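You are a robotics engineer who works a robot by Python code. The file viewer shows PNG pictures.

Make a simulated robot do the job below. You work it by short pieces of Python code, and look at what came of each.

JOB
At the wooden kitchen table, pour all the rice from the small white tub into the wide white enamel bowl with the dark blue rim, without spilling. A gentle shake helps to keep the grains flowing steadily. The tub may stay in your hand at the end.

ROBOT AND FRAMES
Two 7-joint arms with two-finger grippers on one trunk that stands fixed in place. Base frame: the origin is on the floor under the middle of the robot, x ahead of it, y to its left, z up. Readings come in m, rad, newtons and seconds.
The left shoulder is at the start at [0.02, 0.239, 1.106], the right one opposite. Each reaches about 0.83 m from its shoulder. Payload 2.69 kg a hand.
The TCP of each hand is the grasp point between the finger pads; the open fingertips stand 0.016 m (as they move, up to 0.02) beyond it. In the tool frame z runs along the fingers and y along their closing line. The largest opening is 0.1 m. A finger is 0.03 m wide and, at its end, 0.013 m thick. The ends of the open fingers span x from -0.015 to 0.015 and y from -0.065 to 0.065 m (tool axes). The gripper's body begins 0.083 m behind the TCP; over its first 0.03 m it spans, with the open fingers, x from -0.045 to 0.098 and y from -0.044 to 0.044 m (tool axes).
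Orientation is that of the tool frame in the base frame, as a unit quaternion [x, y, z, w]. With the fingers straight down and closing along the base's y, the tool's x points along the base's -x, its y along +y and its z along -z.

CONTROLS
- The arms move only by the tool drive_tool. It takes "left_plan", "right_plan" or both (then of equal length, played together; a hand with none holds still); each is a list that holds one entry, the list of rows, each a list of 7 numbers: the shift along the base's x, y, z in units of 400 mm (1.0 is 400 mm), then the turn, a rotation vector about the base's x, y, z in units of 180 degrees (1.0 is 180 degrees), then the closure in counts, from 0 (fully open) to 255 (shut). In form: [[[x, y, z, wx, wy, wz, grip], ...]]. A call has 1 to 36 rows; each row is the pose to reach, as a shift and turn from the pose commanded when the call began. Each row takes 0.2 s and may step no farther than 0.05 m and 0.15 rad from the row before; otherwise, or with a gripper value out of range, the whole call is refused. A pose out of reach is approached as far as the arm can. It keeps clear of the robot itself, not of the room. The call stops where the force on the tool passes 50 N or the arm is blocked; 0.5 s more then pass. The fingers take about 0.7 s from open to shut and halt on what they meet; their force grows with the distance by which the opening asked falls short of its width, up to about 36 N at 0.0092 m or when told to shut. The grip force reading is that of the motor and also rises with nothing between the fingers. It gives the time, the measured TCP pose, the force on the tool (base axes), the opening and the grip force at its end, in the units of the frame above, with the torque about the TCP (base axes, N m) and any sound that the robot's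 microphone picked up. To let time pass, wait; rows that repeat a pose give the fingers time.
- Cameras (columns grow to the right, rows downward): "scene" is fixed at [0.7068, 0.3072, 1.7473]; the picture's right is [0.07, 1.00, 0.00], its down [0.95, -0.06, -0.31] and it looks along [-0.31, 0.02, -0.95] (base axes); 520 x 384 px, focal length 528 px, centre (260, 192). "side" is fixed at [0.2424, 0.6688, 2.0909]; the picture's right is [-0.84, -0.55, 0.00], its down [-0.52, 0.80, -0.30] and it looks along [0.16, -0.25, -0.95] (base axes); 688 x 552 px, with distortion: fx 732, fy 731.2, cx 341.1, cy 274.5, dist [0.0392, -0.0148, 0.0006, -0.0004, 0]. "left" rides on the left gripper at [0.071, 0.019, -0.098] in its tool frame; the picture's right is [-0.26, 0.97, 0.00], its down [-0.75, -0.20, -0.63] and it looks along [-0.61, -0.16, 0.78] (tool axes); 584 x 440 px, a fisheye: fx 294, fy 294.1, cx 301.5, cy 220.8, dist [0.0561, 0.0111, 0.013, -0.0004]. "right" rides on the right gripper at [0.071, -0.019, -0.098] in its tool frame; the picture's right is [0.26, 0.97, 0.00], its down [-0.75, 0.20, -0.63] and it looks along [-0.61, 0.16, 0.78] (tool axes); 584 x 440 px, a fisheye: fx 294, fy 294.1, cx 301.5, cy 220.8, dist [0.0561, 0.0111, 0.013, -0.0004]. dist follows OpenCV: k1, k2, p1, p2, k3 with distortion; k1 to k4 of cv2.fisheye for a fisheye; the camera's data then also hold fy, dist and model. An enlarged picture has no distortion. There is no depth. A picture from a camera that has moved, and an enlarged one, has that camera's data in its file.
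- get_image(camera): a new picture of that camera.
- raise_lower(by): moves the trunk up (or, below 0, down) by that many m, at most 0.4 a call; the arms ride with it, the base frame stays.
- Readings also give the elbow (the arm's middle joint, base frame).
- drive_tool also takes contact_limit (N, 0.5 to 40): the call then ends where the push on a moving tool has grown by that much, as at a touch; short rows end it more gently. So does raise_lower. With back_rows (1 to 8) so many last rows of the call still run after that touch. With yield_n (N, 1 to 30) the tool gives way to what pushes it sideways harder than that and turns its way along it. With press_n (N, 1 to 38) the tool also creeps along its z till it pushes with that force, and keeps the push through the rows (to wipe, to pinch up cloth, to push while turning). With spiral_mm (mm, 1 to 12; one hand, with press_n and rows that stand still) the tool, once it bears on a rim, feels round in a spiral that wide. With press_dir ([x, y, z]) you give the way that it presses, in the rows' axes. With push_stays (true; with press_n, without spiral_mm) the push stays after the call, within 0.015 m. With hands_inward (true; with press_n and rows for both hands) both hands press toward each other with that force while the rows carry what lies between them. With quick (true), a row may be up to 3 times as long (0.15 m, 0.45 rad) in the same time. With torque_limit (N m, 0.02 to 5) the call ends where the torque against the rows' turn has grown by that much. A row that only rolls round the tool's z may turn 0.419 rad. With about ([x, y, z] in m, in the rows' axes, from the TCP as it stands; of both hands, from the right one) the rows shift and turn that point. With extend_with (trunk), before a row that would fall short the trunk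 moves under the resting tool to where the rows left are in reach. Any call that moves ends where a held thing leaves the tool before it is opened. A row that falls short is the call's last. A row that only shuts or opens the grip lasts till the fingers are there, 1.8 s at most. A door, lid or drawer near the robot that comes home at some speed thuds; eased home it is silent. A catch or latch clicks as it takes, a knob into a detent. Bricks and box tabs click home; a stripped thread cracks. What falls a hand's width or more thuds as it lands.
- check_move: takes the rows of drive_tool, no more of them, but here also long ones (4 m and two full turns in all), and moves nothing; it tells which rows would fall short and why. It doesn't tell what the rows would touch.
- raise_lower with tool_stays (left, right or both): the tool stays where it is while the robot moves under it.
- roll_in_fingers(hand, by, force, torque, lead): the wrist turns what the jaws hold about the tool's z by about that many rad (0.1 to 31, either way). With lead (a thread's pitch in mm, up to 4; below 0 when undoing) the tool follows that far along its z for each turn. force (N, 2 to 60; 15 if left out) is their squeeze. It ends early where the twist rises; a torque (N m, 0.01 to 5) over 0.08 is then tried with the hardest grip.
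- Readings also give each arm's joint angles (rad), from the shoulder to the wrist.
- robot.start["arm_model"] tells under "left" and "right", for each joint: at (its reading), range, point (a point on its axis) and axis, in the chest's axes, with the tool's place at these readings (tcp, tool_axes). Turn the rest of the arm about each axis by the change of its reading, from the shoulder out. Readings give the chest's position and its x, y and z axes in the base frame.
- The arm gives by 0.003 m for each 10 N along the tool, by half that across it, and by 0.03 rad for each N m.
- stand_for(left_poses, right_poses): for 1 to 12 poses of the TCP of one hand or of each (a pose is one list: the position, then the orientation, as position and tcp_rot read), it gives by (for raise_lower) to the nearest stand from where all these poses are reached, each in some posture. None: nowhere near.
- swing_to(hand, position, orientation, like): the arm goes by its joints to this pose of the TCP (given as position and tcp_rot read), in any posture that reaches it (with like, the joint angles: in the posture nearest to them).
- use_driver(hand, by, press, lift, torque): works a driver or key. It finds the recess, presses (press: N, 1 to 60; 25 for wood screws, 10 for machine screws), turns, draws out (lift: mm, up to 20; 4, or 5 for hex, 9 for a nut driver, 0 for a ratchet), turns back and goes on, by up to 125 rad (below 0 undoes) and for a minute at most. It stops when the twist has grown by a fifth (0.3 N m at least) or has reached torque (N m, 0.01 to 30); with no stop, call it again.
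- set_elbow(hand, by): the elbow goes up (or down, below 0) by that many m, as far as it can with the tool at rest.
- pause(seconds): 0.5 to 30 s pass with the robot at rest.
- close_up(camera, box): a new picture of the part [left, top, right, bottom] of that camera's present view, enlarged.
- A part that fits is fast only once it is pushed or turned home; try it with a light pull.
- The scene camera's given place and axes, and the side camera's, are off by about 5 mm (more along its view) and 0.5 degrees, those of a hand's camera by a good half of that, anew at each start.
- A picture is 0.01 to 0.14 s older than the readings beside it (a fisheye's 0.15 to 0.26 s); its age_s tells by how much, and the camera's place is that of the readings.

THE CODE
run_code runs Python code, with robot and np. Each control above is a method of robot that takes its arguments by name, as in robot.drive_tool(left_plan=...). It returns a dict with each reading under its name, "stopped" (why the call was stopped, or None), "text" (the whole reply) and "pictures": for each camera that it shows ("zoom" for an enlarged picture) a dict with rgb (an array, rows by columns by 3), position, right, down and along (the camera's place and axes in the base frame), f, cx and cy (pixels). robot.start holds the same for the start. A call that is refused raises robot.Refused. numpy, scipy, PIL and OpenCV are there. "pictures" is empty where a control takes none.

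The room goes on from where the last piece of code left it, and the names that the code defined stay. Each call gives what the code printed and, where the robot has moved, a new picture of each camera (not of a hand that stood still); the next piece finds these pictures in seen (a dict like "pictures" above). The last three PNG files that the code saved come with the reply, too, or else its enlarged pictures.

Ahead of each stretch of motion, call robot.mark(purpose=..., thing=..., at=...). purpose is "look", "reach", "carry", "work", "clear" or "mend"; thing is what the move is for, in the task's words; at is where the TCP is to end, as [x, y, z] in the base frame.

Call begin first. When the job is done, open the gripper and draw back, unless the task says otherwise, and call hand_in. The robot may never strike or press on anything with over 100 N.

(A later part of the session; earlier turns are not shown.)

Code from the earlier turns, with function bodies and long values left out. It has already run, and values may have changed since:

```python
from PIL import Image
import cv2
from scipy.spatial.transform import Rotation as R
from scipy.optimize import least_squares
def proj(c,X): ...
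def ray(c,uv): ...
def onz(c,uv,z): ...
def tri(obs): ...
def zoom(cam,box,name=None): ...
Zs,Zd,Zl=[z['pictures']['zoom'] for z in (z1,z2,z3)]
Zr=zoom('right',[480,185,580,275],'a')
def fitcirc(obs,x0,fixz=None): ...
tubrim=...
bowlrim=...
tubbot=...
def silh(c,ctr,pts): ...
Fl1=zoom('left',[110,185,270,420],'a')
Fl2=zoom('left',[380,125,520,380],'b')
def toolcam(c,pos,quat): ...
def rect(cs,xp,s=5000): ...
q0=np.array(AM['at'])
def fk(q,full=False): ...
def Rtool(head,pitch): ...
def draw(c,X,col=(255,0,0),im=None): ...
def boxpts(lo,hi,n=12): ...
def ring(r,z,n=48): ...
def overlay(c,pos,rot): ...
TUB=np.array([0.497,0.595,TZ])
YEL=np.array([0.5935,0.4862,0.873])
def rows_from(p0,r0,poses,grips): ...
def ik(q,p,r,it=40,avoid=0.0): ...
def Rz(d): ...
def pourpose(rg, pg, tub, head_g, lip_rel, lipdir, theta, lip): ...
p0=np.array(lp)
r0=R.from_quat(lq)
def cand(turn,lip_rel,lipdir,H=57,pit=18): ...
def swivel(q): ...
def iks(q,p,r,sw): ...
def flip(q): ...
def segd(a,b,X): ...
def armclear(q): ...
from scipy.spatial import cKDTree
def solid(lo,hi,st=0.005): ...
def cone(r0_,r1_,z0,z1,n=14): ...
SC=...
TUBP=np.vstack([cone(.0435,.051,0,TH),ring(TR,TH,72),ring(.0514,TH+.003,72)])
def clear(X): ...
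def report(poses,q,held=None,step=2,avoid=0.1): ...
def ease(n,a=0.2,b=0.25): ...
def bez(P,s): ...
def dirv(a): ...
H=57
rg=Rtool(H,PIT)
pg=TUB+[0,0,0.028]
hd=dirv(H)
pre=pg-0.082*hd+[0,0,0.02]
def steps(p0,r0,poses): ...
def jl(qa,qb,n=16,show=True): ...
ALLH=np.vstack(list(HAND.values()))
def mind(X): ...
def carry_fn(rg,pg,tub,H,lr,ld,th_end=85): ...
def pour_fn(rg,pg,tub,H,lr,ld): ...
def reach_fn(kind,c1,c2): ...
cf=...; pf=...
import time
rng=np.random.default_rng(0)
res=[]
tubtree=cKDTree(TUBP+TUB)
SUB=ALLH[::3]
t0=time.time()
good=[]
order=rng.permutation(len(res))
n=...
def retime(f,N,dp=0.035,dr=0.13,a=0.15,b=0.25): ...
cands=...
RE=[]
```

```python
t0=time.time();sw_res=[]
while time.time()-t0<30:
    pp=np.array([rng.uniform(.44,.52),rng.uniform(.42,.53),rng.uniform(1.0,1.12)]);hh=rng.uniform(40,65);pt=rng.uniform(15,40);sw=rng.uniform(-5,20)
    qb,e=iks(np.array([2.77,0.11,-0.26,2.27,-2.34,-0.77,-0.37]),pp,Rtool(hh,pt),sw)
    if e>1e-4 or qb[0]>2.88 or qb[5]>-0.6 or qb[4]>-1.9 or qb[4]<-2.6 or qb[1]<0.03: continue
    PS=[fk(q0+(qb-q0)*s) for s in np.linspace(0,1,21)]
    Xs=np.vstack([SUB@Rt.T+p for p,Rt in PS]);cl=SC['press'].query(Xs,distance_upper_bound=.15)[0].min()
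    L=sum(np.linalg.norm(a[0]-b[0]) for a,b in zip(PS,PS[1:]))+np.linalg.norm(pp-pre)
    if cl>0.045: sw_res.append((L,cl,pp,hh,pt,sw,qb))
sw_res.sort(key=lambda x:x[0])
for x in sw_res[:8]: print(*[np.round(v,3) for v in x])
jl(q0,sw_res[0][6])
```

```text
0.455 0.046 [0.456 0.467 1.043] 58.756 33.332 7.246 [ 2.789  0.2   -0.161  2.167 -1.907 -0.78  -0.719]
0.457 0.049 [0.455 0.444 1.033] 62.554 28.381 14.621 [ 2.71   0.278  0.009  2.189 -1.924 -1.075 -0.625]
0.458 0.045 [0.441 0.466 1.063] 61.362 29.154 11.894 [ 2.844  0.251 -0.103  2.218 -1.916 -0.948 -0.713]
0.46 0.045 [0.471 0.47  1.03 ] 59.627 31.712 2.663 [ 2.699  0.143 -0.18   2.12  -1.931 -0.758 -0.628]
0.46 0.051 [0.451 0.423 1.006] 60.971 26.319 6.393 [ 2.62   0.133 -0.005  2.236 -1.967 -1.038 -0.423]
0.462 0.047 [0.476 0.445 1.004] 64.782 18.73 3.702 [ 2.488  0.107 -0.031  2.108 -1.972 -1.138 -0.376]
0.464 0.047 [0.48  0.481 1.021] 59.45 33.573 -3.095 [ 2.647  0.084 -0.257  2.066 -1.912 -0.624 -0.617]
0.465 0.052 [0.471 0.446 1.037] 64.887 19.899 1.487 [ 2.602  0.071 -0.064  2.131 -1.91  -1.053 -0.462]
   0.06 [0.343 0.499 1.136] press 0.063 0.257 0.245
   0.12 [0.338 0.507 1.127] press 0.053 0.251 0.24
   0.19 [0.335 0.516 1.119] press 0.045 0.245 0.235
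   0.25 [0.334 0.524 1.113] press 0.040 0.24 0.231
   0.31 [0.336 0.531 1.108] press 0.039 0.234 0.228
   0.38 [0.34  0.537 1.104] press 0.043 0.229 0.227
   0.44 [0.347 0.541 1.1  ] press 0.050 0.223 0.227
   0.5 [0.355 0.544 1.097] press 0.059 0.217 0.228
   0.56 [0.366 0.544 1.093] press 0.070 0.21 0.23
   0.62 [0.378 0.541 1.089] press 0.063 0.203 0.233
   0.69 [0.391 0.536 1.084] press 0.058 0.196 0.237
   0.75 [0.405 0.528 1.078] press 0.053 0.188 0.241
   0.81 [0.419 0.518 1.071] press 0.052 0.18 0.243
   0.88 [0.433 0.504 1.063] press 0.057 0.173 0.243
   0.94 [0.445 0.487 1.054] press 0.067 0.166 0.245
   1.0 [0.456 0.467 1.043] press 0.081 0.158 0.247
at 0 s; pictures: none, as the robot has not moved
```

```python
t0=time.time();good2=[];n=0
for x in good+[res[i] for i in order[40:] if res[i][1]<0.47 and res[i][2][0]=='yp' and -res[i][2][2]/res[i][2][1]>1.5]:
    reach=retime(reach_fn(*x[2:5]),27)
    t=robot.check_move(left_plan=[rows_from(p0,r0,reach,0)])['text'];n+=1
    print(np.round(x[:2],3),x[2][0],np.round(x[2][1:],2),np.round(x[3],3),np.round(x[4],3),np.round(x[5:],3),t[:20] if 'every' in t else t[28:110])
    if 'every' in t: good2.append(x)
    if time.time()-t0>45: break
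```

```text
1.121] [0.458 0.533 1.07 ] [0.039 0.026] every row is in reac
[-0.364  0.454] yp [ 1.41 -2.33] [0.545 0.544 1.22 ] [0.48  0.551 1.027] [0.053 0.024] row 19 (row 19: the arm would meet the robot's body; short by 0.014 m and 0.052 ra
[-0.33   0.384] yp [ 1.69 -3.43] [0.431 0.537 1.176] [0.486 0.531 0.977] [0.038 0.024] every row is in reac
[-0.329  0.447] yp [ 2.19 -3.34] [0.578 0.483 1.179] [0.45  0.546 1.071] [0.05  0.027] every row is in reac
[-0.33   0.426] yp [ 1.17 -3.11] [0.534 0.51  1.179] [0.487 0.526 1.006] [0.053 0.027] row 20 (row 20: the arm would meet the other arm; short by 0.018 m and 0.07 rad; a
[-0.358  0.422] yp [ 1.16 -1.97] [0.511 0.547 1.188] [0.486 0.493 1.015] [0.053 0.031] row 19 (row 19: the arm would meet the robot's body; short by 0.009 m and 0.035 ra
[-0.318  0.468] yp [ 1.28 -3.83] [0.465 0.514 1.297] [0.474 0.516 1.071] [0.047 0.028] every row is in reac
[-0.374  0.433] yp [ 1.23 -2.77] [0.573 0.534 1.138] [0.48  0.514 1.056] [0.053 0.029] row 19 (row 19: the arm would meet the robot's body; short by 0.023 m and 0.087 ra
[-0.345  0.417] yp [ 1.57 -3.44] [0.475 0.654 1.104] [0.487 0.51  1.064] [0.044 0.026] every row is in reac
[-0.316  0.417] yp [ 1.98 -3.61] [0.482 0.656 1.128] [0.473 0.502 1.028] [0.039 0.028] every row is in reac
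[-0.374  0.377] yp [ 1.54 -3.04] [0.442 0.54  1.153] [0.489 0.486 0.942] [0.053 0.029] every row is in reac
[-0.356  0.455] yp [ 1.83 -3.54] [0.57  0.61  1.203] [0.477 0.555 0.909] [0.053 0.017] row 19 (row 19: the arm would meet the other arm; short by 0.016 m and 0.07 rad; a
[-0.392  0.448] yp [ 1.02 -2.11] [0.424 0.611 1.274] [0.468 0.496 1.024] [0.042 0.028] every row is in reac
[-0.374  0.383] yp [ 1.13 -1.77] [0.486 0.524 1.146] [0.47  0.495 0.944] [0.053 0.029] row 19 (row 19: the arm would meet the robot's body; short by 0.011 m and 0.052 ra
[-0.399  0.397] yp [ 1.32 -2.34] [0.48  0.608 1.131] [0.49  0.491 0.947] [0.053 0.028] row 19 (row 19: the arm would meet the other arm; short by 0.015 m and 0.07 rad; a
[-0.32   0.425] yp [ 1.93 -3.11] [0.523 0.624 1.142] [0.465 0.516 1.046] [0.048 0.028] row 18 (row 18: the arm would meet the robot's body; short by 0.004 m and 0.017 ra
[-0.336  0.44 ] yp [ 1.82 -3.57] [0.512 0.573 1.203] [0.486 0.512 1.051] [0.053 0.026] every row is in reac
[-0.366  0.408] yp [ 2.1  -3.37] [0.566 0.503 1.115] [0.437 0.547 1.016] [0.048 0.027] row 18 (row 18: the arm would meet the robot's body; short by 0.007 m and 0.035 ra
[-0.37   0.433] yp [ 1.48 -3.94] [0.515 0.632 1.204] [0.452 0.513 0.955] [0.038 0.023] every row is in reac
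[-0.384  0.367] yp [ 1.45 -3.59] [0.422 0.528 1.126] [0.489 0.489 0.999] [0.053 0.03 ] every row is in reac
[-0.378  0.384] yp [ 1.75 -3.72] [0.479 0.542 1.152] [0.451 0.491 0.994] [0.045 0.034] every row is in reac
[-0.351  0.448] yp [ 1.58 -3.77] [0.509 0.565 1.272] [0.456 0.504 0.963] [0.046 0.031] every row is in reac
[-0.347  0.389] yp [ 1.38 -2.81] [0.43  0.494 1.196] [0.492 0.551 0.962] [0.045 0.019] every row is in reac
[-0.331  0.416] yp [ 1.72 -3.54] [0.462 0.48  1.245] [0.451 0.525 1.   ] [0.04  0.031] every row is in reac
[-0.373  0.445] yp [ 1.2  -3.25] [0.563 0.625 1.127] [0.487 0.515 1.063] [0.053 0.028] row 17 (row 17: the arm would meet the other arm; short by 0.007 m and 0.035 rad; 
[-0.333  0.429] yp [ 1.16 -3.27] [0.516 0.552 1.218] [0.451 0.529 1.006] [0.042 0.024] every row is in reac
[-0.4    0.423] yp [ 1.16 -2.  ] [0.559 0.538 1.197] [0.439 0.526 0.924] [0.048 0.02 ] row 19 (row 19: the arm would meet the other arm; short by 0.016 m and 0.07 rad; a
[-0.383  0.436] yp [ 1.32 -3.71] [0.578 0.501 1.168] [0.468 0.492 1.008] [0.053 0.032] every row is in reac
[-0.321  0.407] yp [ 1.48 -2.63] [0.527 0.547 1.109] [0.49  0.523 1.034] [0.053 0.025] row 19 (row 19: the arm would meet the robot's body; short by 0.016 m and 0.07 rad
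[-0.388  0.439] yp [ 1.31 -2.62] [0.57  0.558 1.158] [0.48  0.553 1.006] [0.053 0.021] row 19 (row 19: the arm would meet the other arm; short by 0.022 m and 0.087 rad; 
[-0.324  0.396] yp [ 1.7  -3.15] [0.498 0.56  1.173] [0.463 0.503 0.911] [0.049 0.031] row 19 (row 19: the arm would meet the robot's body; short by 0.009 m and 0.035 ra
[-0.324  0.412] yp [ 1.85 -3.18] [0.49  0.63  1.165] [0.47  0.524 0.92 ] [0.037 0.022] row 19 (row 19: the arm would meet the robot's body; short by 0.016 m and 0.07 rad
[-0.349  0.418] yp [ 1.44 -3.57] [0.473 0.63  1.156] [0.47  0.52  1.051] [0.037 0.028] every row is in reac
[-0.346  0.397] yp [ 1.52 -3.91] [0.51  0.527 1.148] [0.486 0.502 0.929] [0.053 0.027] row 19 (row 19: the arm would meet the other arm; short by 0.007 m and 0.035 rad; 
[-0.362  0.375] yp [ 1.49 -3.63] [0.444 0.534 1.188] [0.447 0.511 0.911] [0.036 0.027] every row is in reac
[-0.332  0.453] yp [ 1.37 -2.61] [0.562 0.648 1.172] [0.467 0.509 1.009] [0.053 0.028] row 19 (row 19: the arm would meet the other arm; short by 0.023 m and 0.087 rad; 
[-0.344  0.421] yp [ 1.47 -2.28] [0.501 0.607 1.188] [0.458 0.499 1.001] [0.042 0.032] row 19 (row 19: the arm would meet the robot's body; short by 0.015 m and 0.07 rad
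[-0.339  0.441] yp [ 1.73 -3.21] [0.48  0.628 1.222] [0.47  0.505 1.018] [0.042 0.029] every row is in reac
[-0.344  0.433] yp [ 1.35 -3.9 ] [0.526 0.572 1.166] [0.473 0.548 1.075] [0.047 0.024] every row is in reac
[-0.387  0.417] yp [ 2.09 -3.53] [0.557 0.499 1.158] [0.48  0.505 0.921] [0.053 0.023] every row is in reac
[-0.386  0.416] yp [ 1.69 -3.37] [0.519 0.585 1.182] [0.468 0.501 0.947] [0.052 0.027] every row is in reac
[-0.373  0.436] yp [ 1.83 -2.84] [0.538 0.485 1.233] [0.474 0.551 0.915] [0.053 0.022] every row is in reac
[-0.352  0.408] yp [ 1.19 -3.  ] [0.452 0.507 1.213] [0.49  0.548 0.994] [0.048 0.021] every row is in reac
[-0.319  0.411] yp [ 1.77 -2.72] [0.542 0.525 1.167] [0.459 0.519 0.958] [0.053 0.027] row 19 (row 19: the arm would meet the robot's body; short by 0.008 m and 0.035 ra
[-0.384  0.421] yp [ 1.36 -2.67] [0.432 0.529 1.279] [0.445 0.496 0.971] [0.039 0.032] every row is in reac
[-0.361  0.429] yp [ 1.81 -3.53] [0.47  0.527 1.275] [0.473 0.49  0.916] [0.053 0.03 ] every row is in reac
[-0.389  0.378] yp [ 1.57 -2.61] [0.449 0.573 1.145] [0.467 0.508 0.961] [0.037 0.028] row 19 (row 19: the arm would meet the robot's body; short by 0.01 m and 0.052 rad
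[-0.377  0.44 ] yp [ 1.3  -2.44] [0.503 0.635 1.208] [0.481 0.509 0.963] [0.048 0.024] row 19 (row 19: the arm would meet the other arm; short by 0.014 m and 0.052 rad; 
[-0.303  0.4  ] yp [ 2.13 -3.77] [0.435 0.511 1.21 ] [0.449 0.51  1.078] [0.036 0.031] every row is in reac
[-0.379  0.43 ] yp [ 1.26 -1.95] [0.578 0.599 1.104] [0.462 0.547 1.035] [0.052 0.023] row 19 (row 19: the arm would meet the robot's body; short by 0.019 m and 0.087 ra
[-0.366  0.432] yp [ 1.21 -2.29] [0.508 0.568 1.211] [0.492 0.501 0.984] [0.053 0.029] row 19 (row 19: the arm would meet the other arm; short by 0.014 m and 0.052 rad; 
[-0.365  0.399] yp [ 1.14 -3.22] [0.459 0.534 1.197] [0.474 0.54  0.985] [0.043 0.018] every row is in reac
[-0.31   0.398] yp [ 1.99 -3.39] [0.469 0.562 1.159] [0.454 0.518 1.076] [0.036 0.03 ] every row is in reac
[-0.346  0.427] yp [ 1.08 -3.27] [0.557 0.499 1.197] [0.44  0.506 0.979] [0.049 0.025] every row is in reac
[-0.377  0.397] yp [ 1.06 -2.47] [0.547 0.561 1.107] [0.454 0.488 0.953] [0.053 0.026] row 19 (row 19: the arm would meet the other arm; short by 0.02 m and 0.105 rad; a
[-0.377  0.405] yp [ 1.59 -2.56] [0.513 0.546 1.181] [0.454 0.502 0.957] [0.05  0.031] row 19 (row 19: the arm would meet the robot's body; short by 0.007 m and 0.035 ra
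[-0.382  0.413] yp [ 1.01 -3.14] [0.504 0.595 1.159] [0.456 0.526 1.031] [0.042 0.023] row 19 (row 19: the arm would meet the other arm; short by 0.024 m and 0.105 rad; 
[-0.348  0.425] yp [ 1.54 -3.59] [0.451 0.512 1.263] [0.48  0.497 0.972] [0.053 0.031] every row is in reac
[-0.401  0.428] yp [ 1.03 -3.48] [0.568 0.566 1.171] [0.474 0.498 0.916] [0.053 0.024] row 9, 15 (row 9: joint 6 at its end (1 is at the shoulder); short by 0.009 m and
at 0 s; pictures: scene, side
```

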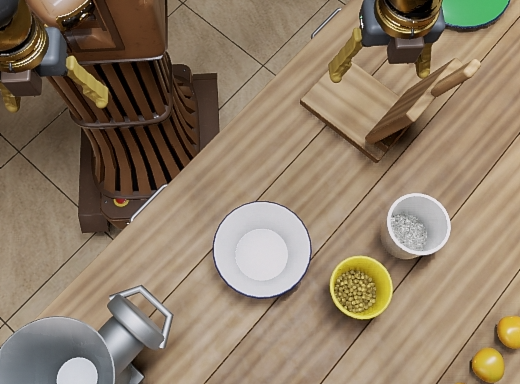

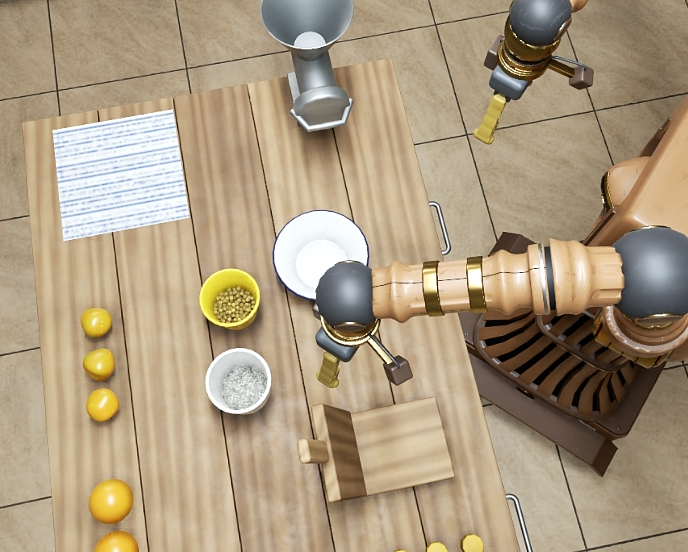

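```python
reach=retime(reach_fn(('yp',1.5,-3.6),[0.435,0.52,1.15],[0.485,0.49,0.99]),27)
poses=reach+[(pg,rg)]+[cf(s) for s in np.linspace(0,1,7)[1:]]+[pf(t) for t in (115,145)]
Xs=np.vstack([r.apply(ALLH)+p for p,r in reach])
cl={k:round(float(t.query(Xs)[0].min()),3) for k,t in SC.items()};cl['tub']=round(float(tubtree.query(Xs)[0].min()),3)
txt=robot.check_move(left_plan=[rows_from(p0,r0,poses,0)])['text'];st=steps(p0,r0,reach)
print(st,cl,txt)
def brief(o):
    print({k:v for k,v in o.items() if k.startswith('left') or k in('stopped','clock','chest position') or 'sound' in k})
if 'every row' in txt and st[0]<.05 and st[1]<.15 and min(cl.values())>0.018:
    robot.mark(purpose='reach',thing='small white tub',at=pre.tolist())
    o=robot.drive_tool(left_plan=[rows_from(p0,r0,reach,0)]);print(o['text'])
```

```text
(0.028, 0.1402) {'press': 0.051, 'bowl': 0.031, 'yel': 0.018, 'grind': 0.127, 'rhand': 0.156, 'tub': 0.026} every row is in reach
at 0 s; pictures: scene, side
```

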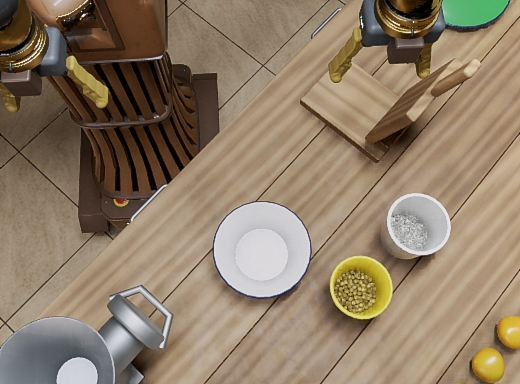

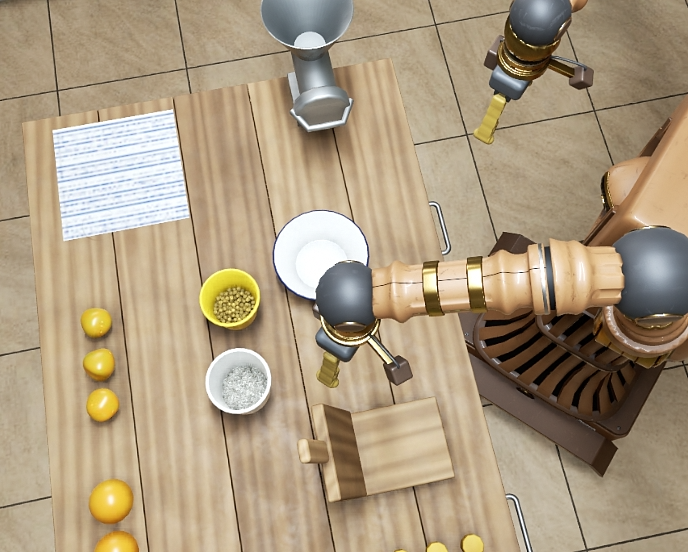

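```python
for c1,c2 in [([0.45,0.52,1.16],[0.462,0.492,0.98]),([0.455,0.525,1.18],[0.462,0.495,0.99]),([0.45,0.515,1.2],[0.465,0.497,0.97])]:
    reach=retime(reach_fn(('yp',1.6,-3.7),c1,c2),27)
    poses=reach+[(pg,rg)]+[cf(s) for s in np.linspace(0,1,7)[1:]]+[pf(t) for t in (115,145)]
    Xs=np.vstack([r.apply(ALLH)+p for p,r in reach])
    cl={k:round(float(t.query(Xs)[0].min()),3) for k,t in SC.items()};cl['tub']=round(float(tubtree.query(Xs)[0].min()),3)
    txt=robot.check_move(left_plan=[rows_from(p0,r0,poses,0)])['text'];st=steps(p0,r0,reach)
    print(st,cl,txt)
    if 'every row' in txt and st[0]<.05 and st[1]<.15 and min(cl.values())>0.02 and cl['press']>0.04:
        robot.mark(purpose='reach',thing='small white tub',at=pre.tolist())
        o=robot.drive_tool(left_plan=[rows_from(p0,r0,reach,0)]);print(o['text']);break
```

```text
(0.0287, 0.1403) {'press': 0.044, 'bowl': 0.031, 'yel': 0.023, 'grind': 0.137, 'rhand': 0.153, 'tub': 0.03} every row is in reach
clock: 6.9
left_position: [0.4513, 0.5242, 0.8285]
left_tcp_rot: [0.711, 0.387, 0.517, -0.279]
left_force: [-0.2, -0.2, -0.8]
left_ft_torque: [0.02, 0.03, -0.01]
left_gripper_width: 0.1
left_finger_force: 0.1
left_joint angles: [1.859, -0.033, -0.428, 1.974, -2.433, -1.023, 0.407]
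left_elbow: [0.3394, 0.24, 1.1717]
right_position: [0.3595, 0.0631, 1.1295]
right_tcp_rot: [0.0, 1.0, -0.002, -0.001]
right_force: [-0.5, 0.1, -0.2]
right_ft_torque: [-0.04, -0.01, -0.02]
right_gripper_width: 0.0999
right_finger_force: 0.1
right_joint angles: [2.208, 0.056, 1.578, 1.484, 2.187, 1.662, -1.684]
right_elbow: [0.2806, -0.2246, 1.298]
left joints allow a turn about the tool's z of: [0.524, -3.665]
trunk travel left (down, up): [-0.332, 0.358]
chest position: [0.0184, 0.0004, 1.1042]
chest axes: [[0.9998, 0.0002, -0.0174], [-0.0002, 1.0, -0.0001], [0.0174, 0.0001, 0.9998]]
at 7 s; pictures: scene, left, side
```

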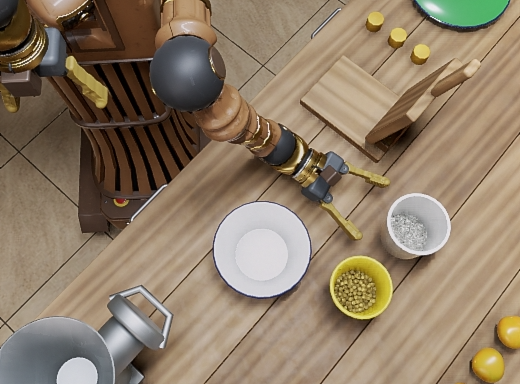

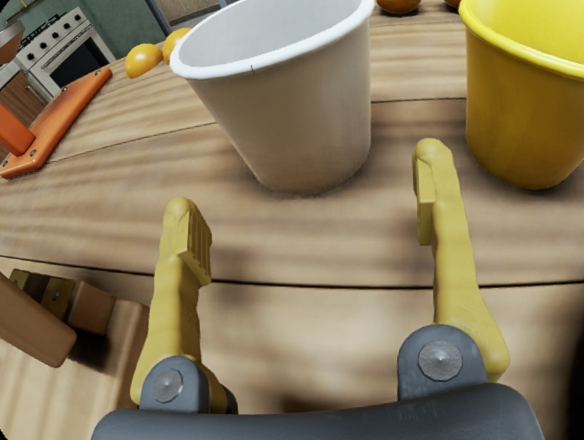

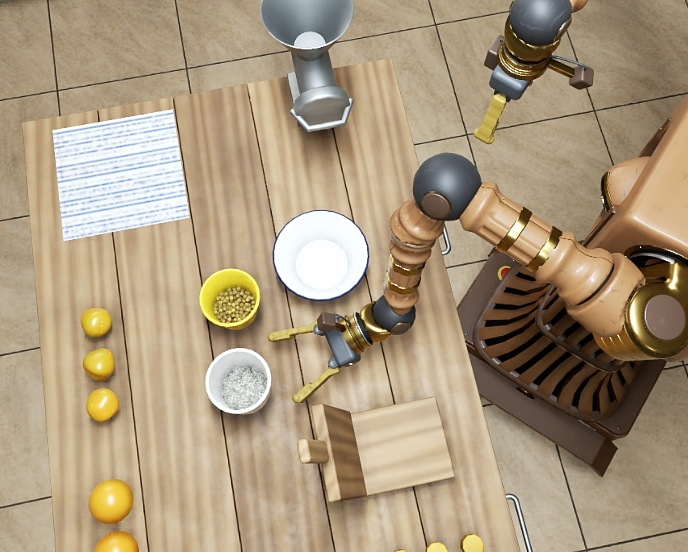

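```python
P1=dict(seen);p1=np.array(o['left_position']);r1=R.from_quat(o['left_tcp_rot'])
print(pre,p1,(r1*rg.inv()).as_rotvec())
Gs=zoom('scene',[315,155,465,268],'a')
Gd=zoom('side',[200,300,365,430],'b')
Gl=zoom('left',[160,0,390,210],'c')
print({a:b for a,b in Gl.items() if a!='rgb'})
```

```text
[0.4523396  0.52622901 0.828     ] [0.4513 0.5242 0.8285] [-0.00275721 -0.00228537 -0.00040163]
{'position': array([0.4295, 0.4545, 0.9265]), 'right': array([ 0.766 , -0.5961, -0.2408]), 'down': array([-0.6203, -0.5869, -0.5204]), 'along': array([ 0.169 ,  0.5479, -0.8194]), 'f': 596.9, 'cx': 365.4, 'cy': 587.9, 'age_s': 0.196}
at 7 s; pictures: a.png, b.png, c.png
```

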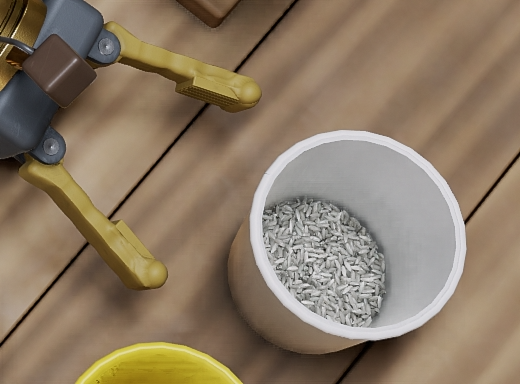

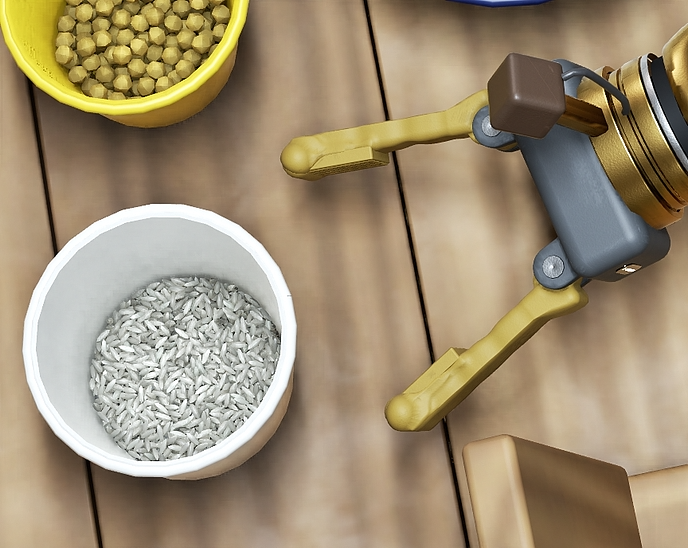

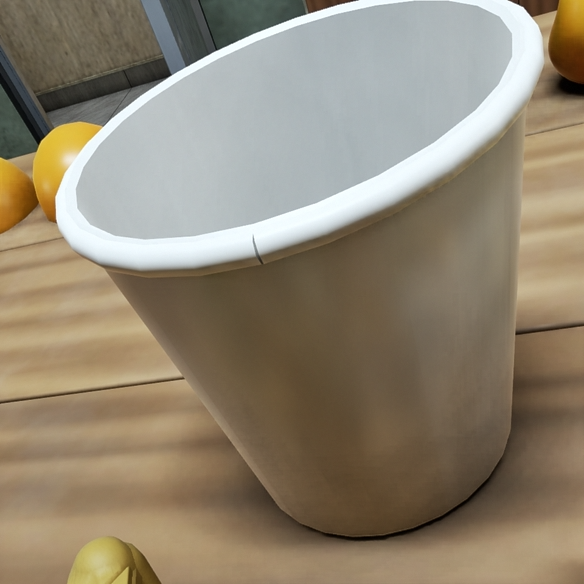

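```python
def corr(c,e):
    d=dict(c);M=np.stack([c['right'],c['down'],c['along']],1)
    M2=M@R.from_rotvec(e[3:]).as_matrix();d['position']=c['position']+M@e[:3]
    d['right'],d['down'],d['along']=M2.T;return d
def raydist(c,uv,X): 
    d=ray(c,uv);v=X-c['position'];return v-d*(v@d)
rimobs=[('s',Zs,tubrim[0][1]),('d',Zd,tubrim[1][1]),('l',Zl,tubrim[2][1]),('r',Zr,tubrim[3][1]),
        ('l',Gl,[(56,212),(75,160),(140,95),(230,42),(305,13),(543,55),(530,15),(72,251)])]
def circ_silh(c,uv,ctr,rad):
    a=np.linspace(0,2*np.pi,720,endpoint=False);X=ctr+rad*np.stack([np.cos(a),np.sin(a),0*a],1)
    d=ray(c,uv);D=np.linalg.norm(np.cross(X-c['position'],d),axis=1).min()
    return D*np.sign(np.linalg.norm(onz(c,uv,ctr[2])[:2]-ctr[:2])-rad)
def BA(v):
    E=dict(s=v[0:6],d=v[6:12],l=v[12:18],r=v[18:24]);cx,cy,zr,rr,zb,rb,rt=v[24:31];hub=v[31:34];ball=v[34:37];pad=v[37:40];seam=v[40:43];bw=v[43:47]
    out=[v[0:3]/.005,v[3:6]/.008,v[6:9]/.005,v[9:12]/.008,v[12:15]/.003,v[15:18]/.005,v[18:21]/.003,v[21:24]/.005]
    sg=.0005
    for k,c,pp in rimobs:
        cc=corr(c,E[k]);out.append([(circ_silh(cc,uv,np.array([cx,cy,zr]),rr)-.0026)/sg for uv in pp])
    for k,(c,pp) in zip('sdlr',bowlrim):
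        cc=corr(c,E[k]);out.append([(np.linalg.norm(onz(cc,uv,bw[2])[:2]-bw[:2])-bw[3])/.001 for uv in pp])
    for k,(c,pp) in list(zip('slrd',tubbot))+[('l',(Gl,[(297,524),(350,538),(400,533),(450,512),(490,479)]))]:
        cc=corr(c,E[k]);out.append([(np.linalg.norm(onz(cc,uv,zb)[:2]-[cx,cy])-rb)/sg for uv in pp])
    for k,c,pp in[('l',Gl,[(110,277),(186,379),(272,498),(525,125),(516,333),(511,425)]),('r',Zr,[(92,268),(130,320),(172,375),(258,177),(320,217),(385,260)])]:
        cc=corr(c,E[k])
        for uv in pp:
            d=ray(cc,uv);ts=np.linspace(-.04,.04,161)+((np.array([cx,cy])-cc['position'][:2])@d[:2])/(d[:2]@d[:2]);X=cc['position']+ts[:,None]*d
            out.append([(np.hypot(X[:,0]-cx,X[:,1]-cy)-(rb+(rt-rb)*(X[:,2]-zb)/(zr-zb))).min()/sg])
    for k,c,pose,obs in[('s',Gs,(p1,r1),[(hub,-1,(106,46)),(hub,1,(51,146)),(ball,-1,(249,93)),(ball,1,(153,274)),(pad,-1,(192,85)),(pad,1,(120,220))]),
                    ('d',Gd,(p1,r1),[(hub,1,(491,126)),(hub,-1,(553,267)),(ball,1,(296,158)),(ball,-1,(401,410)),(pad,1,(373,157)),(pad,-1,(453,348))]),
                    ('l',P1['left'],(p1,r1),[(hub,-1,(167,385)),(hub,1,(440,360))]),
                    ('l',Fl1,(p0,r0),[(ball,-1,(318,68)),(pad,-1,(331,136))]),('l',Fl2,(p0,r0),[(ball,1,(222,87)),(pad,1,(189,172))])]:
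        cc=corr(c,E[k])
        for f_,s_,uv in obs: out.append(raydist(cc,uv,pose[0]+pose[1].apply(f_*[1,s_,1]))/sg)
    for k,c,uv in[('d',Zd,(490,225)),('l',Zl,(137,314)),('r',Zr,(288,283)),('l',Gl,(254,243))]: out.append(raydist(corr(c,E[k]),uv,seam)/.0008)
    return np.concatenate([np.ravel(x) for x in out])
v0=np.r_[np.zeros(24),.497,.595,.8786,.0514,.78,.0435,.051,.012,.03,-.077,.008,.057,.008,.012,.04,-.028,.4647,.5547,.8784,.5152,.3262,.8415,.0867]
s=least_squares(BA,v0,x_scale=.002,max_nfev=25);v=s.x
print('rms',np.sqrt(np.mean(s.fun**2)));print(v[:24].reshape(4,6).round(4));print('tub',v[24:31].round(4));print('hub,ball,pad',v[31:40].round(4));print('bowl',v[43:47].round(4))
print('sd',np.sqrt(np.diag(np.linalg.inv(s.jac.T@s.jac)))[24:47].round(4))
print('lateral',(np.r_[v[24:26],0]-TUB*[1,1,0])@rg.apply([0,1,0]),'along',(np.r_[v[24:26],0]-TUB*[1,1,0])@hd)
```

```text
rms 1.0088530142008205
[[ 0.0039 -0.0031 -0.0061 -0.0075 -0.0004 -0.0021]
 [-0.0024 -0.0004  0.0021  0.0036 -0.0025  0.0007]
 [-0.0007 -0.0011 -0.0024 -0.002  -0.0034  0.0017]
 [ 0.0001 -0.0012 -0.0011 -0.0072 -0.0001  0.0038]]
tub [0.5004 0.596  0.8808 0.0516 0.7844 0.0437 0.051 ]
hub,ball,pad [ 0.013   0.032  -0.0761  0.0074  0.0582  0.007   0.0097  0.0431 -0.0237]
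bowl [0.5181 0.3269 0.8419 0.0872]
sd [0.0006 0.0007 0.001  0.0002 0.0012 0.0002 0.0003 0.0012 0.0003 0.0011
 0.0011 0.0003 0.0012 0.0011 0.0003 0.0012 0.0007 0.0008 0.0013 0.0007
 0.0008 0.0014 0.0003]
lateral 0.002296928493846761 along 0.002655801295790295
at 7 s; pictures: none, as the robot has not moved
```

```python
ERR=dict(scene=v[0:6],side=v[6:12],left=v[12:18],right=v[18:24])
TZ=0.783;TUB=np.array([v[24],v[25],TZ]);TH=0.8808-TZ;BOWL=np.array([*v[43:45],0.8425]);YEL=YEL+[.003,.001,.001]
SC['bowl']=cKDTree(np.vstack([cone(.05,.0845,-.06,0),ring(.087,0,144),ring(.0845,.002,144),ring(.082,0,144),cone(0,.05,-.054,-.054)])+BOWL)
SC['yel']=cKDTree(cone(.043,.0526,-.093,0)+YEL)
pg=np.array([TUB[0],TUB[1],0.811])-0.004*hd
held=rg.inv().apply(TUBP+TUB-pg)
appr=[(bez([p1,p1+0.03*hd+[0,0,-0.012],pg-0.035*hd,pg],s),rg) for s in ease(9,.25,.6)]
q1=np.array(o['left_joint angles'])
qg=report(appr,q1,step=3)
LR,LD=-60,-55
cf=carry_fn(rg,pg,TUB,H,LR,LD);pf=pour_fn(rg,pg,TUB,H,LR,LD)
carry=retime(cf,20);pour=[pf(t) for t in range(90,146,5)]
print(steps(pg,rg,carry))
report(carry+pour,qg,held)
print(robot.check_move(left_plan=[rows_from(p1,r1,[(pg,rg)]+carry+pour,0)])['text'])
```

```text
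2 [0.468 0.548 0.818] [ 1.82  0.03 -0.44  1.86 -2.45 -0.98  0.36] sw-29 arm 0.117 fing:table 0.015 | body:table 0.018 | cam:yel 0.084 
5 [0.49  0.58  0.811] [ 1.79  0.1  -0.47  1.71 -2.47 -0.9   0.31] sw-30 arm 0.095 fing:table 0.009 | body:table 0.012 | cam:yel 0.062 
8 [0.498 0.593 0.811] [ 1.77  0.12 -0.48  1.66 -2.48 -0.87  0.29] sw-30 arm 0.088 fing:table 0.008 | body:table 0.011 | cam:yel 0.057 
(0.0297, 0.1277)
1 [0.497 0.591 0.835] [ 1.85  0.11 -0.49  1.72 -2.5  -0.86  0.29] sw-29 arm 0.091 fing:table 0.032 | body:table 0.035 | cam:yel 0.070 | tub:table 0.024 
3 [0.488 0.567 0.886] [ 2.02  0.04 -0.52  1.91 -2.6  -0.84  0.27] sw-28 arm 0.106 fing:yel 0.018 | body:press 0.066 | cam:yel 0.113 | tub:yel 0.037 
5 [0.48  0.538 0.911] [ 2.15 -0.01 -0.54  2.05 -2.77 -0.8   0.17] sw-27 arm 0.123 fing:yel 0.018 | body:press 0.068 | cam:press 0.131 | tub:yel 0.036 
7 [0.473 0.51  0.924] [ 2.29  0.03 -0.47  2.14 -2.83 -0.77 -0.13] sw-20 arm 0.141 fing:yel 0.034 | body:press 0.077 | cam:yel 0.151 | tub:yel 0.040 
9 [0.468 0.484 0.932] [ 2.36 -0.01 -0.45  2.2  -2.86 -0.7  -0.34] sw-19 arm 0.162 fing:bowl 0.050 | body:press 0.094 | cam:bowl 0.156 | tub:yel 0.047 
11 [0.465 0.458 0.936] [ 2.39 -0.1  -0.44  2.24 -2.85 -0.64 -0.53] sw-21 arm 0.185 fing:bowl 0.040 | body:bowl 0.108 | cam:bowl 0.149 | tub:yel 0.054 
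13 [0.462 0.434 0.937] [ 2.38 -0.23 -0.42  2.26 -2.79 -0.59 -0.71] sw-26 arm 0.211 fing:bowl 0.034 | body:bowl 0.109 | cam:grind 0.124 | tub:bowl 0.052 
15 [0.46  0.415 0.935] [ 2.35 -0.38 -0.41  2.27 -2.68 -0.54 -0.9 ] sw-32 arm 0.238 fing:bowl 0.029 | body:bowl 0.103 | cam:grind 0.105 | tub:bowl 0.046 
17 [0.46  0.405 0.933] [ 2.35 -0.37 -0.34  2.25 -2.43 -0.57 -1.26] sw-29 arm 0.254 fing:bowl 0.024 | body:bowl 0.094 | cam:bowl 0.098 | tub:bowl 0.042 
19 [0.46  0.404 0.932] [ 2.34 -0.38 -0.32  2.24 -2.34 -0.58 -1.36] sw-29 arm 0.260 fing:bowl 0.021 | body:bowl 0.091 | cam:bowl 0.090 | tub:bowl 0.040 
21 [0.465 0.396 0.932] [ 2.32 -0.38 -0.25  2.18 -2.04 -0.65 -1.76] sw-26 arm 0.280 fing:bowl 0.020 | body:bowl 0.082 | cam:bowl 0.069 | tub:bowl 0.038 
23 [0.472 0.387 0.932] [ 2.29 -0.38 -0.19  2.11 -1.82 -0.77 -2.07] sw-23 arm 0.300 fing:bowl 0.021 | body:bowl 0.074 | cam:bowl 0.048 | tub:bowl 0.038 
25 [0.479 0.376 0.937] [ 2.25 -0.4  -0.15  2.03 -1.67 -0.88 -2.33] sw-22 arm 0.318 fing:bowl 0.028 | body:bowl 0.071 | cam:bowl 0.034 | tub:bowl 0.044 
27 [0.487 0.365 0.944] [ 2.22 -0.4  -0.11  1.96 -1.58 -1.02 -2.54] sw-20 arm 0.332 fing:bowl 0.040 | body:bowl 0.071 | cam:bowl 0.023 | tub:bowl 0.050 
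29 [0.496 0.352 0.956] [ 2.19 -0.4  -0.08  1.89 -1.54 -1.16 -2.73] sw-17 arm 0.340 fing:bowl 0.058 | body:grind 0.053 | cam:bowl 0.020 | tub:bowl 0.054 
31 [0.505 0.34  0.966] [ 2.15 -0.4  -0.06  1.82 -1.53 -1.29 -2.9 ] sw-16 arm 0.340 fing:grind 0.060 | body:grind 0.036 | cam:bowl 0.018 | tub:bowl 0.060 
every row is in reach
at 7 s; pictures: scene, side
```

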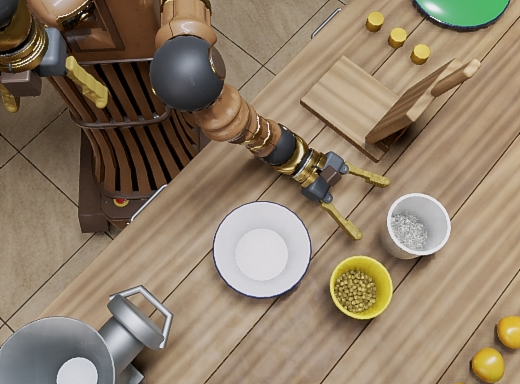

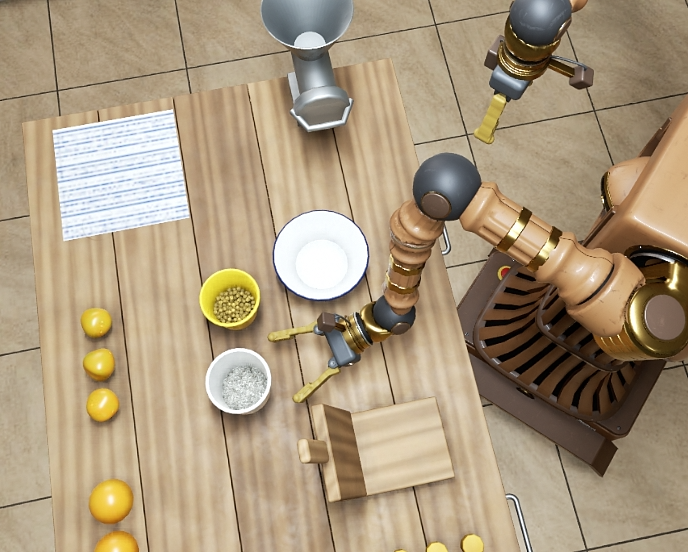

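```python
robot.mark(purpose='reach',thing='small white tub',at=pg.tolist())
GR=36
o=robot.drive_tool(left_plan=[rows_from(p1,r1,appr+[(pg,rg)],[0]*len(appr)+[GR])]);print(o['text'])
Ks=zoom('scene',[345,170,465,270],'a')
Kd=zoom('side',[190,320,330,430],'b')
```

```text
clock: 10.0
left_position: [0.4975, 0.5935, 0.8113]
left_tcp_rot: [0.712, 0.385, 0.517, -0.28]
left_force: [0.6, -0.7, -0.3]
left_ft_torque: [0.01, -0.03, 0.01]
left_gripper_width: 0.096
left_finger_force: 31.8
left_joint angles: [1.761, 0.106, -0.501, 1.66, -2.485, -0.86, 0.326]
left_elbow: [0.3362, 0.2878, 1.1377]
right_position: [0.3595, 0.0631, 1.1295]
right_tcp_rot: [0.0, 1.0, -0.002, -0.001]
right_force: [0.3, -0.8, 0.2]
right_ft_torque: [0.02, -0.01, 0.01]
right_gripper_width: 0.0999
right_finger_force: 0.0
right_joint angles: [2.208, 0.056, 1.578, 1.484, 2.187, 1.662, -1.684]
right_elbow: [0.2806, -0.2246, 1.298]
left joints allow a turn about the tool's z of: [2.793, -3.665]
trunk travel left (down, up): [-0.332, 0.358]
chest position: [0.0184, 0.0005, 1.1042]
chest axes: [[0.9998, 0.0001, -0.0174], [-0.0001, 1.0, -0.0002], [0.0174, 0.0002, 0.9998]]
at 10 s; pictures: scene, left, side, a.png, b.png
```

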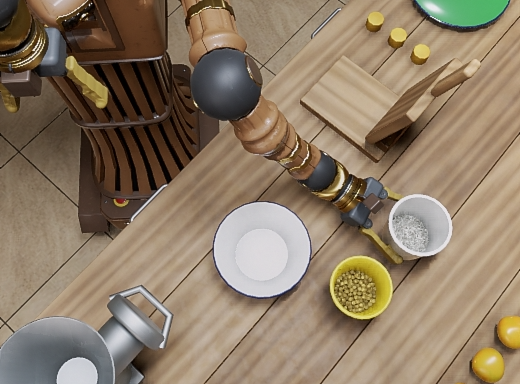

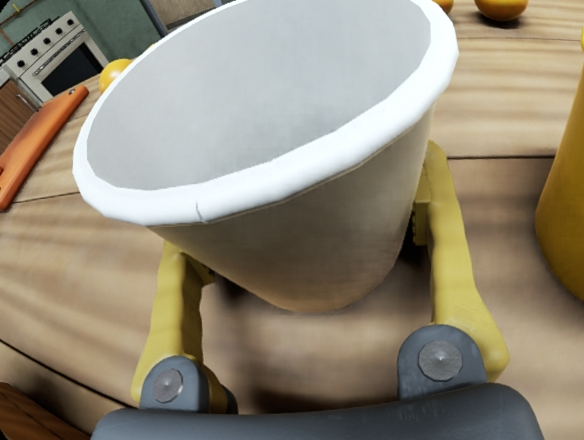

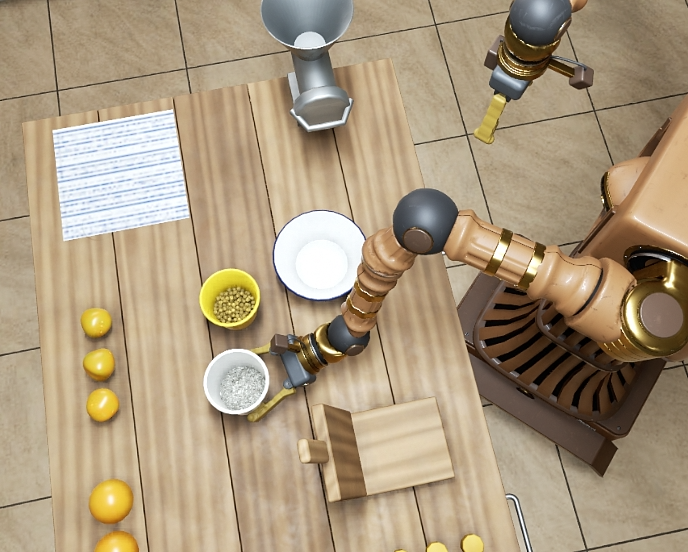

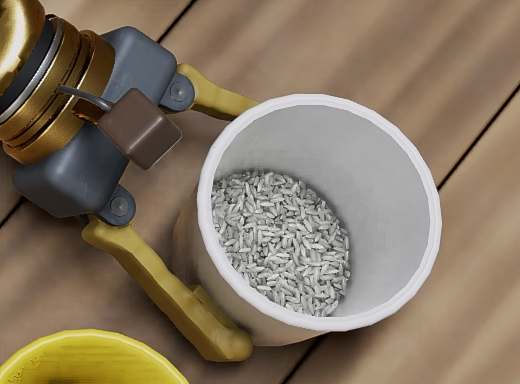

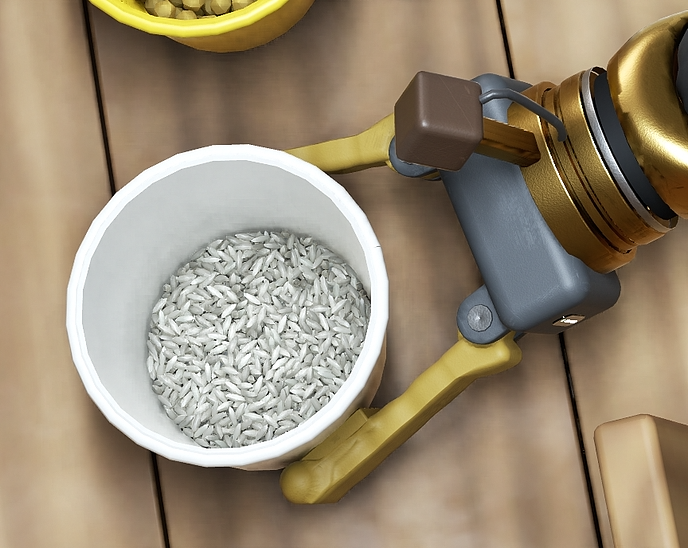

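```python
P2=dict(seen);p2=np.array(o['left_position']);r2=R.from_quat(o['left_tcp_rot']);q2=np.array(o['left_joint angles'])
obs=[(corr(Ks,ERR['scene']),[(196,200),(305,94),(441,220),(325,331),(215,140),(400,130),(237,295),(410,298)]),
     (corr(Kd,ERR['side']),[(66,310),(228,144),(389,305),(225,468),(108,202),(343,188),(115,428),(353,403)]),
     (corr(P2['left'],ERR['left']),[(73,165),(85,120),(130,63),(200,16),(458,55),(448,15),(85,203)])]
def fr(p): return [circ_silh(c,uv,p,0.0516)-.0026 for c,pp in obs for uv in pp]
s=least_squares(fr,[.5,.596,.881],x_scale=.002);print('rim',s.x.round(4),np.abs(s.fun).max().round(4))
cl_=obs[2][0]
s2=least_squares(lambda p:[np.linalg.norm(onz(cl_,uv,.7844)[:2]-p)-.0437 for uv in[(278,307),(310,313),(345,307),(375,287)]],[.5,.596]);print('bottom',s2.x.round(4),s2.fun.round(4))
def carry_fn(rg,pg,tub,H,lr,ld,th_end=85,start=0.0):
    L0=tub+dirv(H+lr)*0.0514+[0,0,TH]
    pe,re=pourpose(rg,pg,tub,H,lr,ld,th_end,BOWL-0.022*dirv(ld)+[0,0,0.042])
    def f(s):
        p=bez([pg+[0,0,start],pg+[0,0,0.10],pg+[-0.025,-0.06,0.14],pe+[0.0,0.02,0.012],pe],s)
        u=np.clip((s-0.10)/0.90,0,1);w=u*u*(3-2*u)
        th=th_end*(0.6*w+0.4*u*u)
        r=pourpose(rg,pg,tub,H,lr,H+lr+(ld-H-lr)*(0.4*w+0.6*u*u),th,L0)[1]
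        return p,r
    return f
for LR,LD in[(-60,-55),(-60,-68),(-65,-78)]:
    cf=carry_fn(rg,pg,TUB,H,LR,LD,start=0.025);pf=pour_fn(rg,pg,TUB,H,LR,LD)
    carry=retime(cf,20);pour=[pf(t) for t in range(90,146,5)]
    print(LR,LD);report(carry+pour,q2,held,step=4)
    print(robot.check_move(left_plan=[rows_from(pg,rg,carry+pour,GR)])['text'])
```

```text
rim [0.5021 0.5985 0.8801] 0.0009
bottom [0.5012 0.5998] [-0.0001 -0.0001  0.0003 -0.0002]
-60 -55
3 [0.49  0.567 0.902] [ 2.06  0.   -0.56  1.92 -2.6  -0.76  0.24] sw-30 arm 0.111 fing:yel 0.018 | body:press 0.067 | cam:press 0.120 | tub:yel 0.039 
7 [0.476 0.512 0.932] [ 2.24 -0.15 -0.56  2.08 -2.72 -0.55 -0.08] sw-31 arm 0.155 fing:yel 0.032 | body:press 0.088 | cam:yel 0.147 | tub:yel 0.043 
11 [0.467 0.461 0.939] [ 2.29 -0.34 -0.54  2.16 -2.7  -0.39 -0.45] sw-36 arm 0.205 fing:bowl 0.044 | body:bowl 0.106 | cam:grind 0.145 | tub:yel 0.053 
15 [0.461 0.417 0.936] [ 2.35 -0.38 -0.37  2.22 -2.36 -0.48 -1.19] sw-31 arm 0.249 fing:bowl 0.029 | body:bowl 0.101 | cam:grind 0.094 | tub:bowl 0.046 
19 [0.46  0.404 0.932] [ 2.35 -0.37 -0.31  2.24 -2.33 -0.59 -1.39] sw-28 arm 0.260 fing:bowl 0.021 | body:bowl 0.091 | cam:bowl 0.090 | tub:bowl 0.040 
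23 [0.472 0.387 0.932] [ 2.29 -0.39 -0.2   2.11 -1.82 -0.75 -2.07] sw-24 arm 0.300 fing:bowl 0.021 | body:bowl 0.074 | cam:bowl 0.048 | tub:bowl 0.038 
27 [0.487 0.365 0.944] [ 2.22 -0.4  -0.11  1.96 -1.58 -1.02 -2.54] sw-20 arm 0.332 fing:bowl 0.040 | body:bowl 0.071 | cam:bowl 0.023 | tub:bowl 0.050 
31 [0.505 0.34  0.966] [ 2.15 -0.4  -0.06  1.82 -1.53 -1.29 -2.9 ] sw-16 arm 0.340 fing:grind 0.060 | body:grind 0.036 | cam:bowl 0.018 | tub:bowl 0.060 
every row is in reach
-60 -68
3 [0.491 0.566 0.904] [ 2.07  0.01 -0.56  1.93 -2.63 -0.77  0.24] sw-29 arm 0.110 fing:yel 0.017 | body:press 0.067 | cam:press 0.120 | tub:yel 0.038 
7 [0.482 0.514 0.932] [ 2.25 -0.1  -0.56  2.08 -2.84 -0.59 -0.07] sw-29 arm 0.145 fing:yel 0.030 | body:press 0.084 | cam:yel 0.147 | tub:yel 0.039 
11 [0.479 0.467 0.939] [ 2.33 -0.21 -0.51  2.16 -2.86 -0.51 -0.51] sw-29 arm 0.186 fing:bowl 0.045 | body:bowl 0.108 | cam:bowl 0.148 | tub:yel 0.044 
15 [0.479 0.426 0.936] [ 2.31 -0.34 -0.47  2.23 -2.85 -0.58 -0.89] sw-33 arm 0.218 fing:bowl 0.029 | body:bowl 0.100 | cam:bowl 0.111 | tub:bowl 0.046 
19 [0.479 0.415 0.932] [ 2.31 -0.29 -0.41  2.26 -2.82 -0.71 -1.15] sw-29 arm 0.221 fing:bowl 0.022 | body:bowl 0.091 | cam:bowl 0.090 | tub:bowl 0.040 
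23 [0.487 0.396 0.932] [ 2.28 -0.35 -0.27  2.19 -2.3  -0.78 -1.78] sw-26 arm 0.266 fing:bowl 0.021 | body:bowl 0.074 | cam:bowl 0.048 | tub:bowl 0.038 
27 [0.497 0.371 0.944] [ 2.23 -0.4  -0.16  2.09 -1.96 -0.98 -2.29] sw-22 arm 0.297 fing:bowl 0.040 | body:bowl 0.071 | cam:bowl 0.023 | tub:bowl 0.050 
31 [0.508 0.343 0.966] [ 2.19 -0.4  -0.07  1.99 -1.83 -1.24 -2.69] sw-17 arm 0.320 fing:grind 0.071 | body:grind 0.062 | cam:bowl 0.018 | tub:bowl 0.060 
every row is in reach
-65 -78
3 [0.492 0.566 0.904] [ 2.06  0.01 -0.56  1.93 -2.63 -0.77  0.24] sw-30 arm 0.109 fing:yel 0.017 | body:press 0.067 | cam:press 0.121 | tub:yel 0.037 
7 [0.488 0.516 0.932] [ 2.26 -0.05 -0.53  2.08 -2.82 -0.68 -0.17] sw-26 arm 0.142 fing:yel 0.026 | body:press 0.085 | cam:yel 0.144 | tub:yel 0.035 
11 [0.489 0.47  0.939] [ 2.34 -0.1  -0.45  2.16 -2.85 -0.67 -0.67] sw-23 arm 0.175 fing:bowl 0.046 | body:bowl 0.102 | cam:bowl 0.142 | tub:yel 0.037 
15 [0.494 0.431 0.935] [ 2.37 -0.02 -0.33  2.23 -2.86 -0.87 -1.25] sw-14 arm 0.194 fing:bowl 0.027 | body:bowl 0.093 | cam:bowl 0.104 | tub:yel 0.037 
19 [0.495 0.42  0.931] [ 2.44  0.51 -0.05  2.25 -2.86 -1.11 -2.01] sw20 arm 0.191 fing:bowl 0.020 | body:bowl 0.083 | cam:bowl 0.084 | tub:yel 0.037 
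23 [0.499 0.4   0.932] [ 2.3   0.22 -0.03  2.23 -2.64 -1.27 -2.11] sw7 arm 0.233 fing:bowl 0.020 | body:bowl 0.067 | cam:bowl 0.043 | tub:bowl 0.038 
27 [0.504 0.374 0.944] [ 2.22 -0.06 -0.04  2.18 -2.4  -1.36 -2.26] sw-4 arm 0.255 fing:bowl 0.039 | body:bowl 0.065 | cam:bowl 0.019 | tub:bowl 0.050 
31 [0.511 0.344 0.966] [ 2.17 -0.28 -0.07  2.13 -2.21 -1.41 -2.49] sw-13 arm 0.274 fing:bowl 0.077 | body:bowl 0.078 | cam:bowl 0.014 | tub:bowl 0.060 
every row is in reach
at 10 s; pictures: scene, side
```

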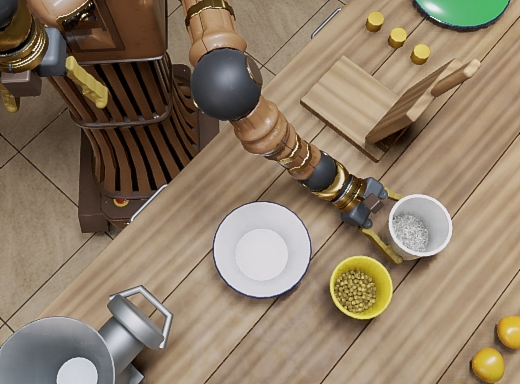

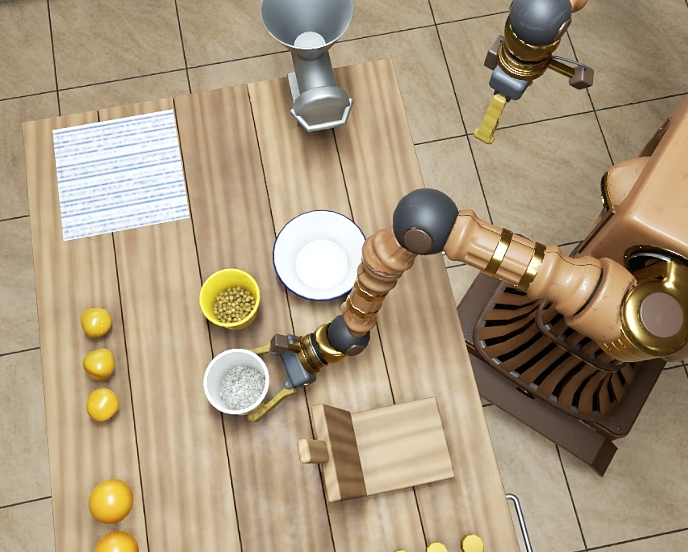

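```python
robot.mark(purpose='carry',thing='small white tub',at=(pg+[0,0,0.02]).tolist())
lift=[(pg+[0,0,z],rg) for z in(0.004,0.012,0.02)]
o=robot.drive_tool(left_plan=[rows_from(pg,rg,lift,GR)]);brief(o)
L3=robot.get_image(camera='left')['pictures']['left']
def cmp(a,b,name):
    ga=cv2.cvtColor(a['rgb'],cv2.COLOR_RGB2GRAY);gb=cv2.cvtColor(b['rgb'],cv2.COLOR_RGB2GRAY)
    Image.fromarray(np.stack([ga,gb,gb],-1)[0:340,50:500]).resize((900,680),Image.BICUBIC).save(name)
cmp(P2['left'],L3,'a.png')
Kd3=zoom('side',[190,320,330,430],'b')
```

```text
{'stopped': None, 'clock': 11.0, 'left_position': [0.4981, 0.593, 0.8317], 'left_tcp_rot': [0.712, 0.385, 0.517, -0.28], 'left_force': [0.4, -0.2, -1.1], 'left_ft_torque': [-0.05, 0.02, 0.01], 'left_gripper_width': 0.096, 'left_finger_force': 31.4, 'left_joint angles': [1.82, 0.096, -0.515, 1.705, -2.505, -0.85, 0.325], 'left_elbow': [0.3354, 0.2834, 1.1572], "left joints allow a turn about the tool's z of": [4.538, -3.665], 'chest position': [0.0183, 0.0004, 1.1042]}
at 11 s; pictures: scene, left, side, a.png, b.png
```

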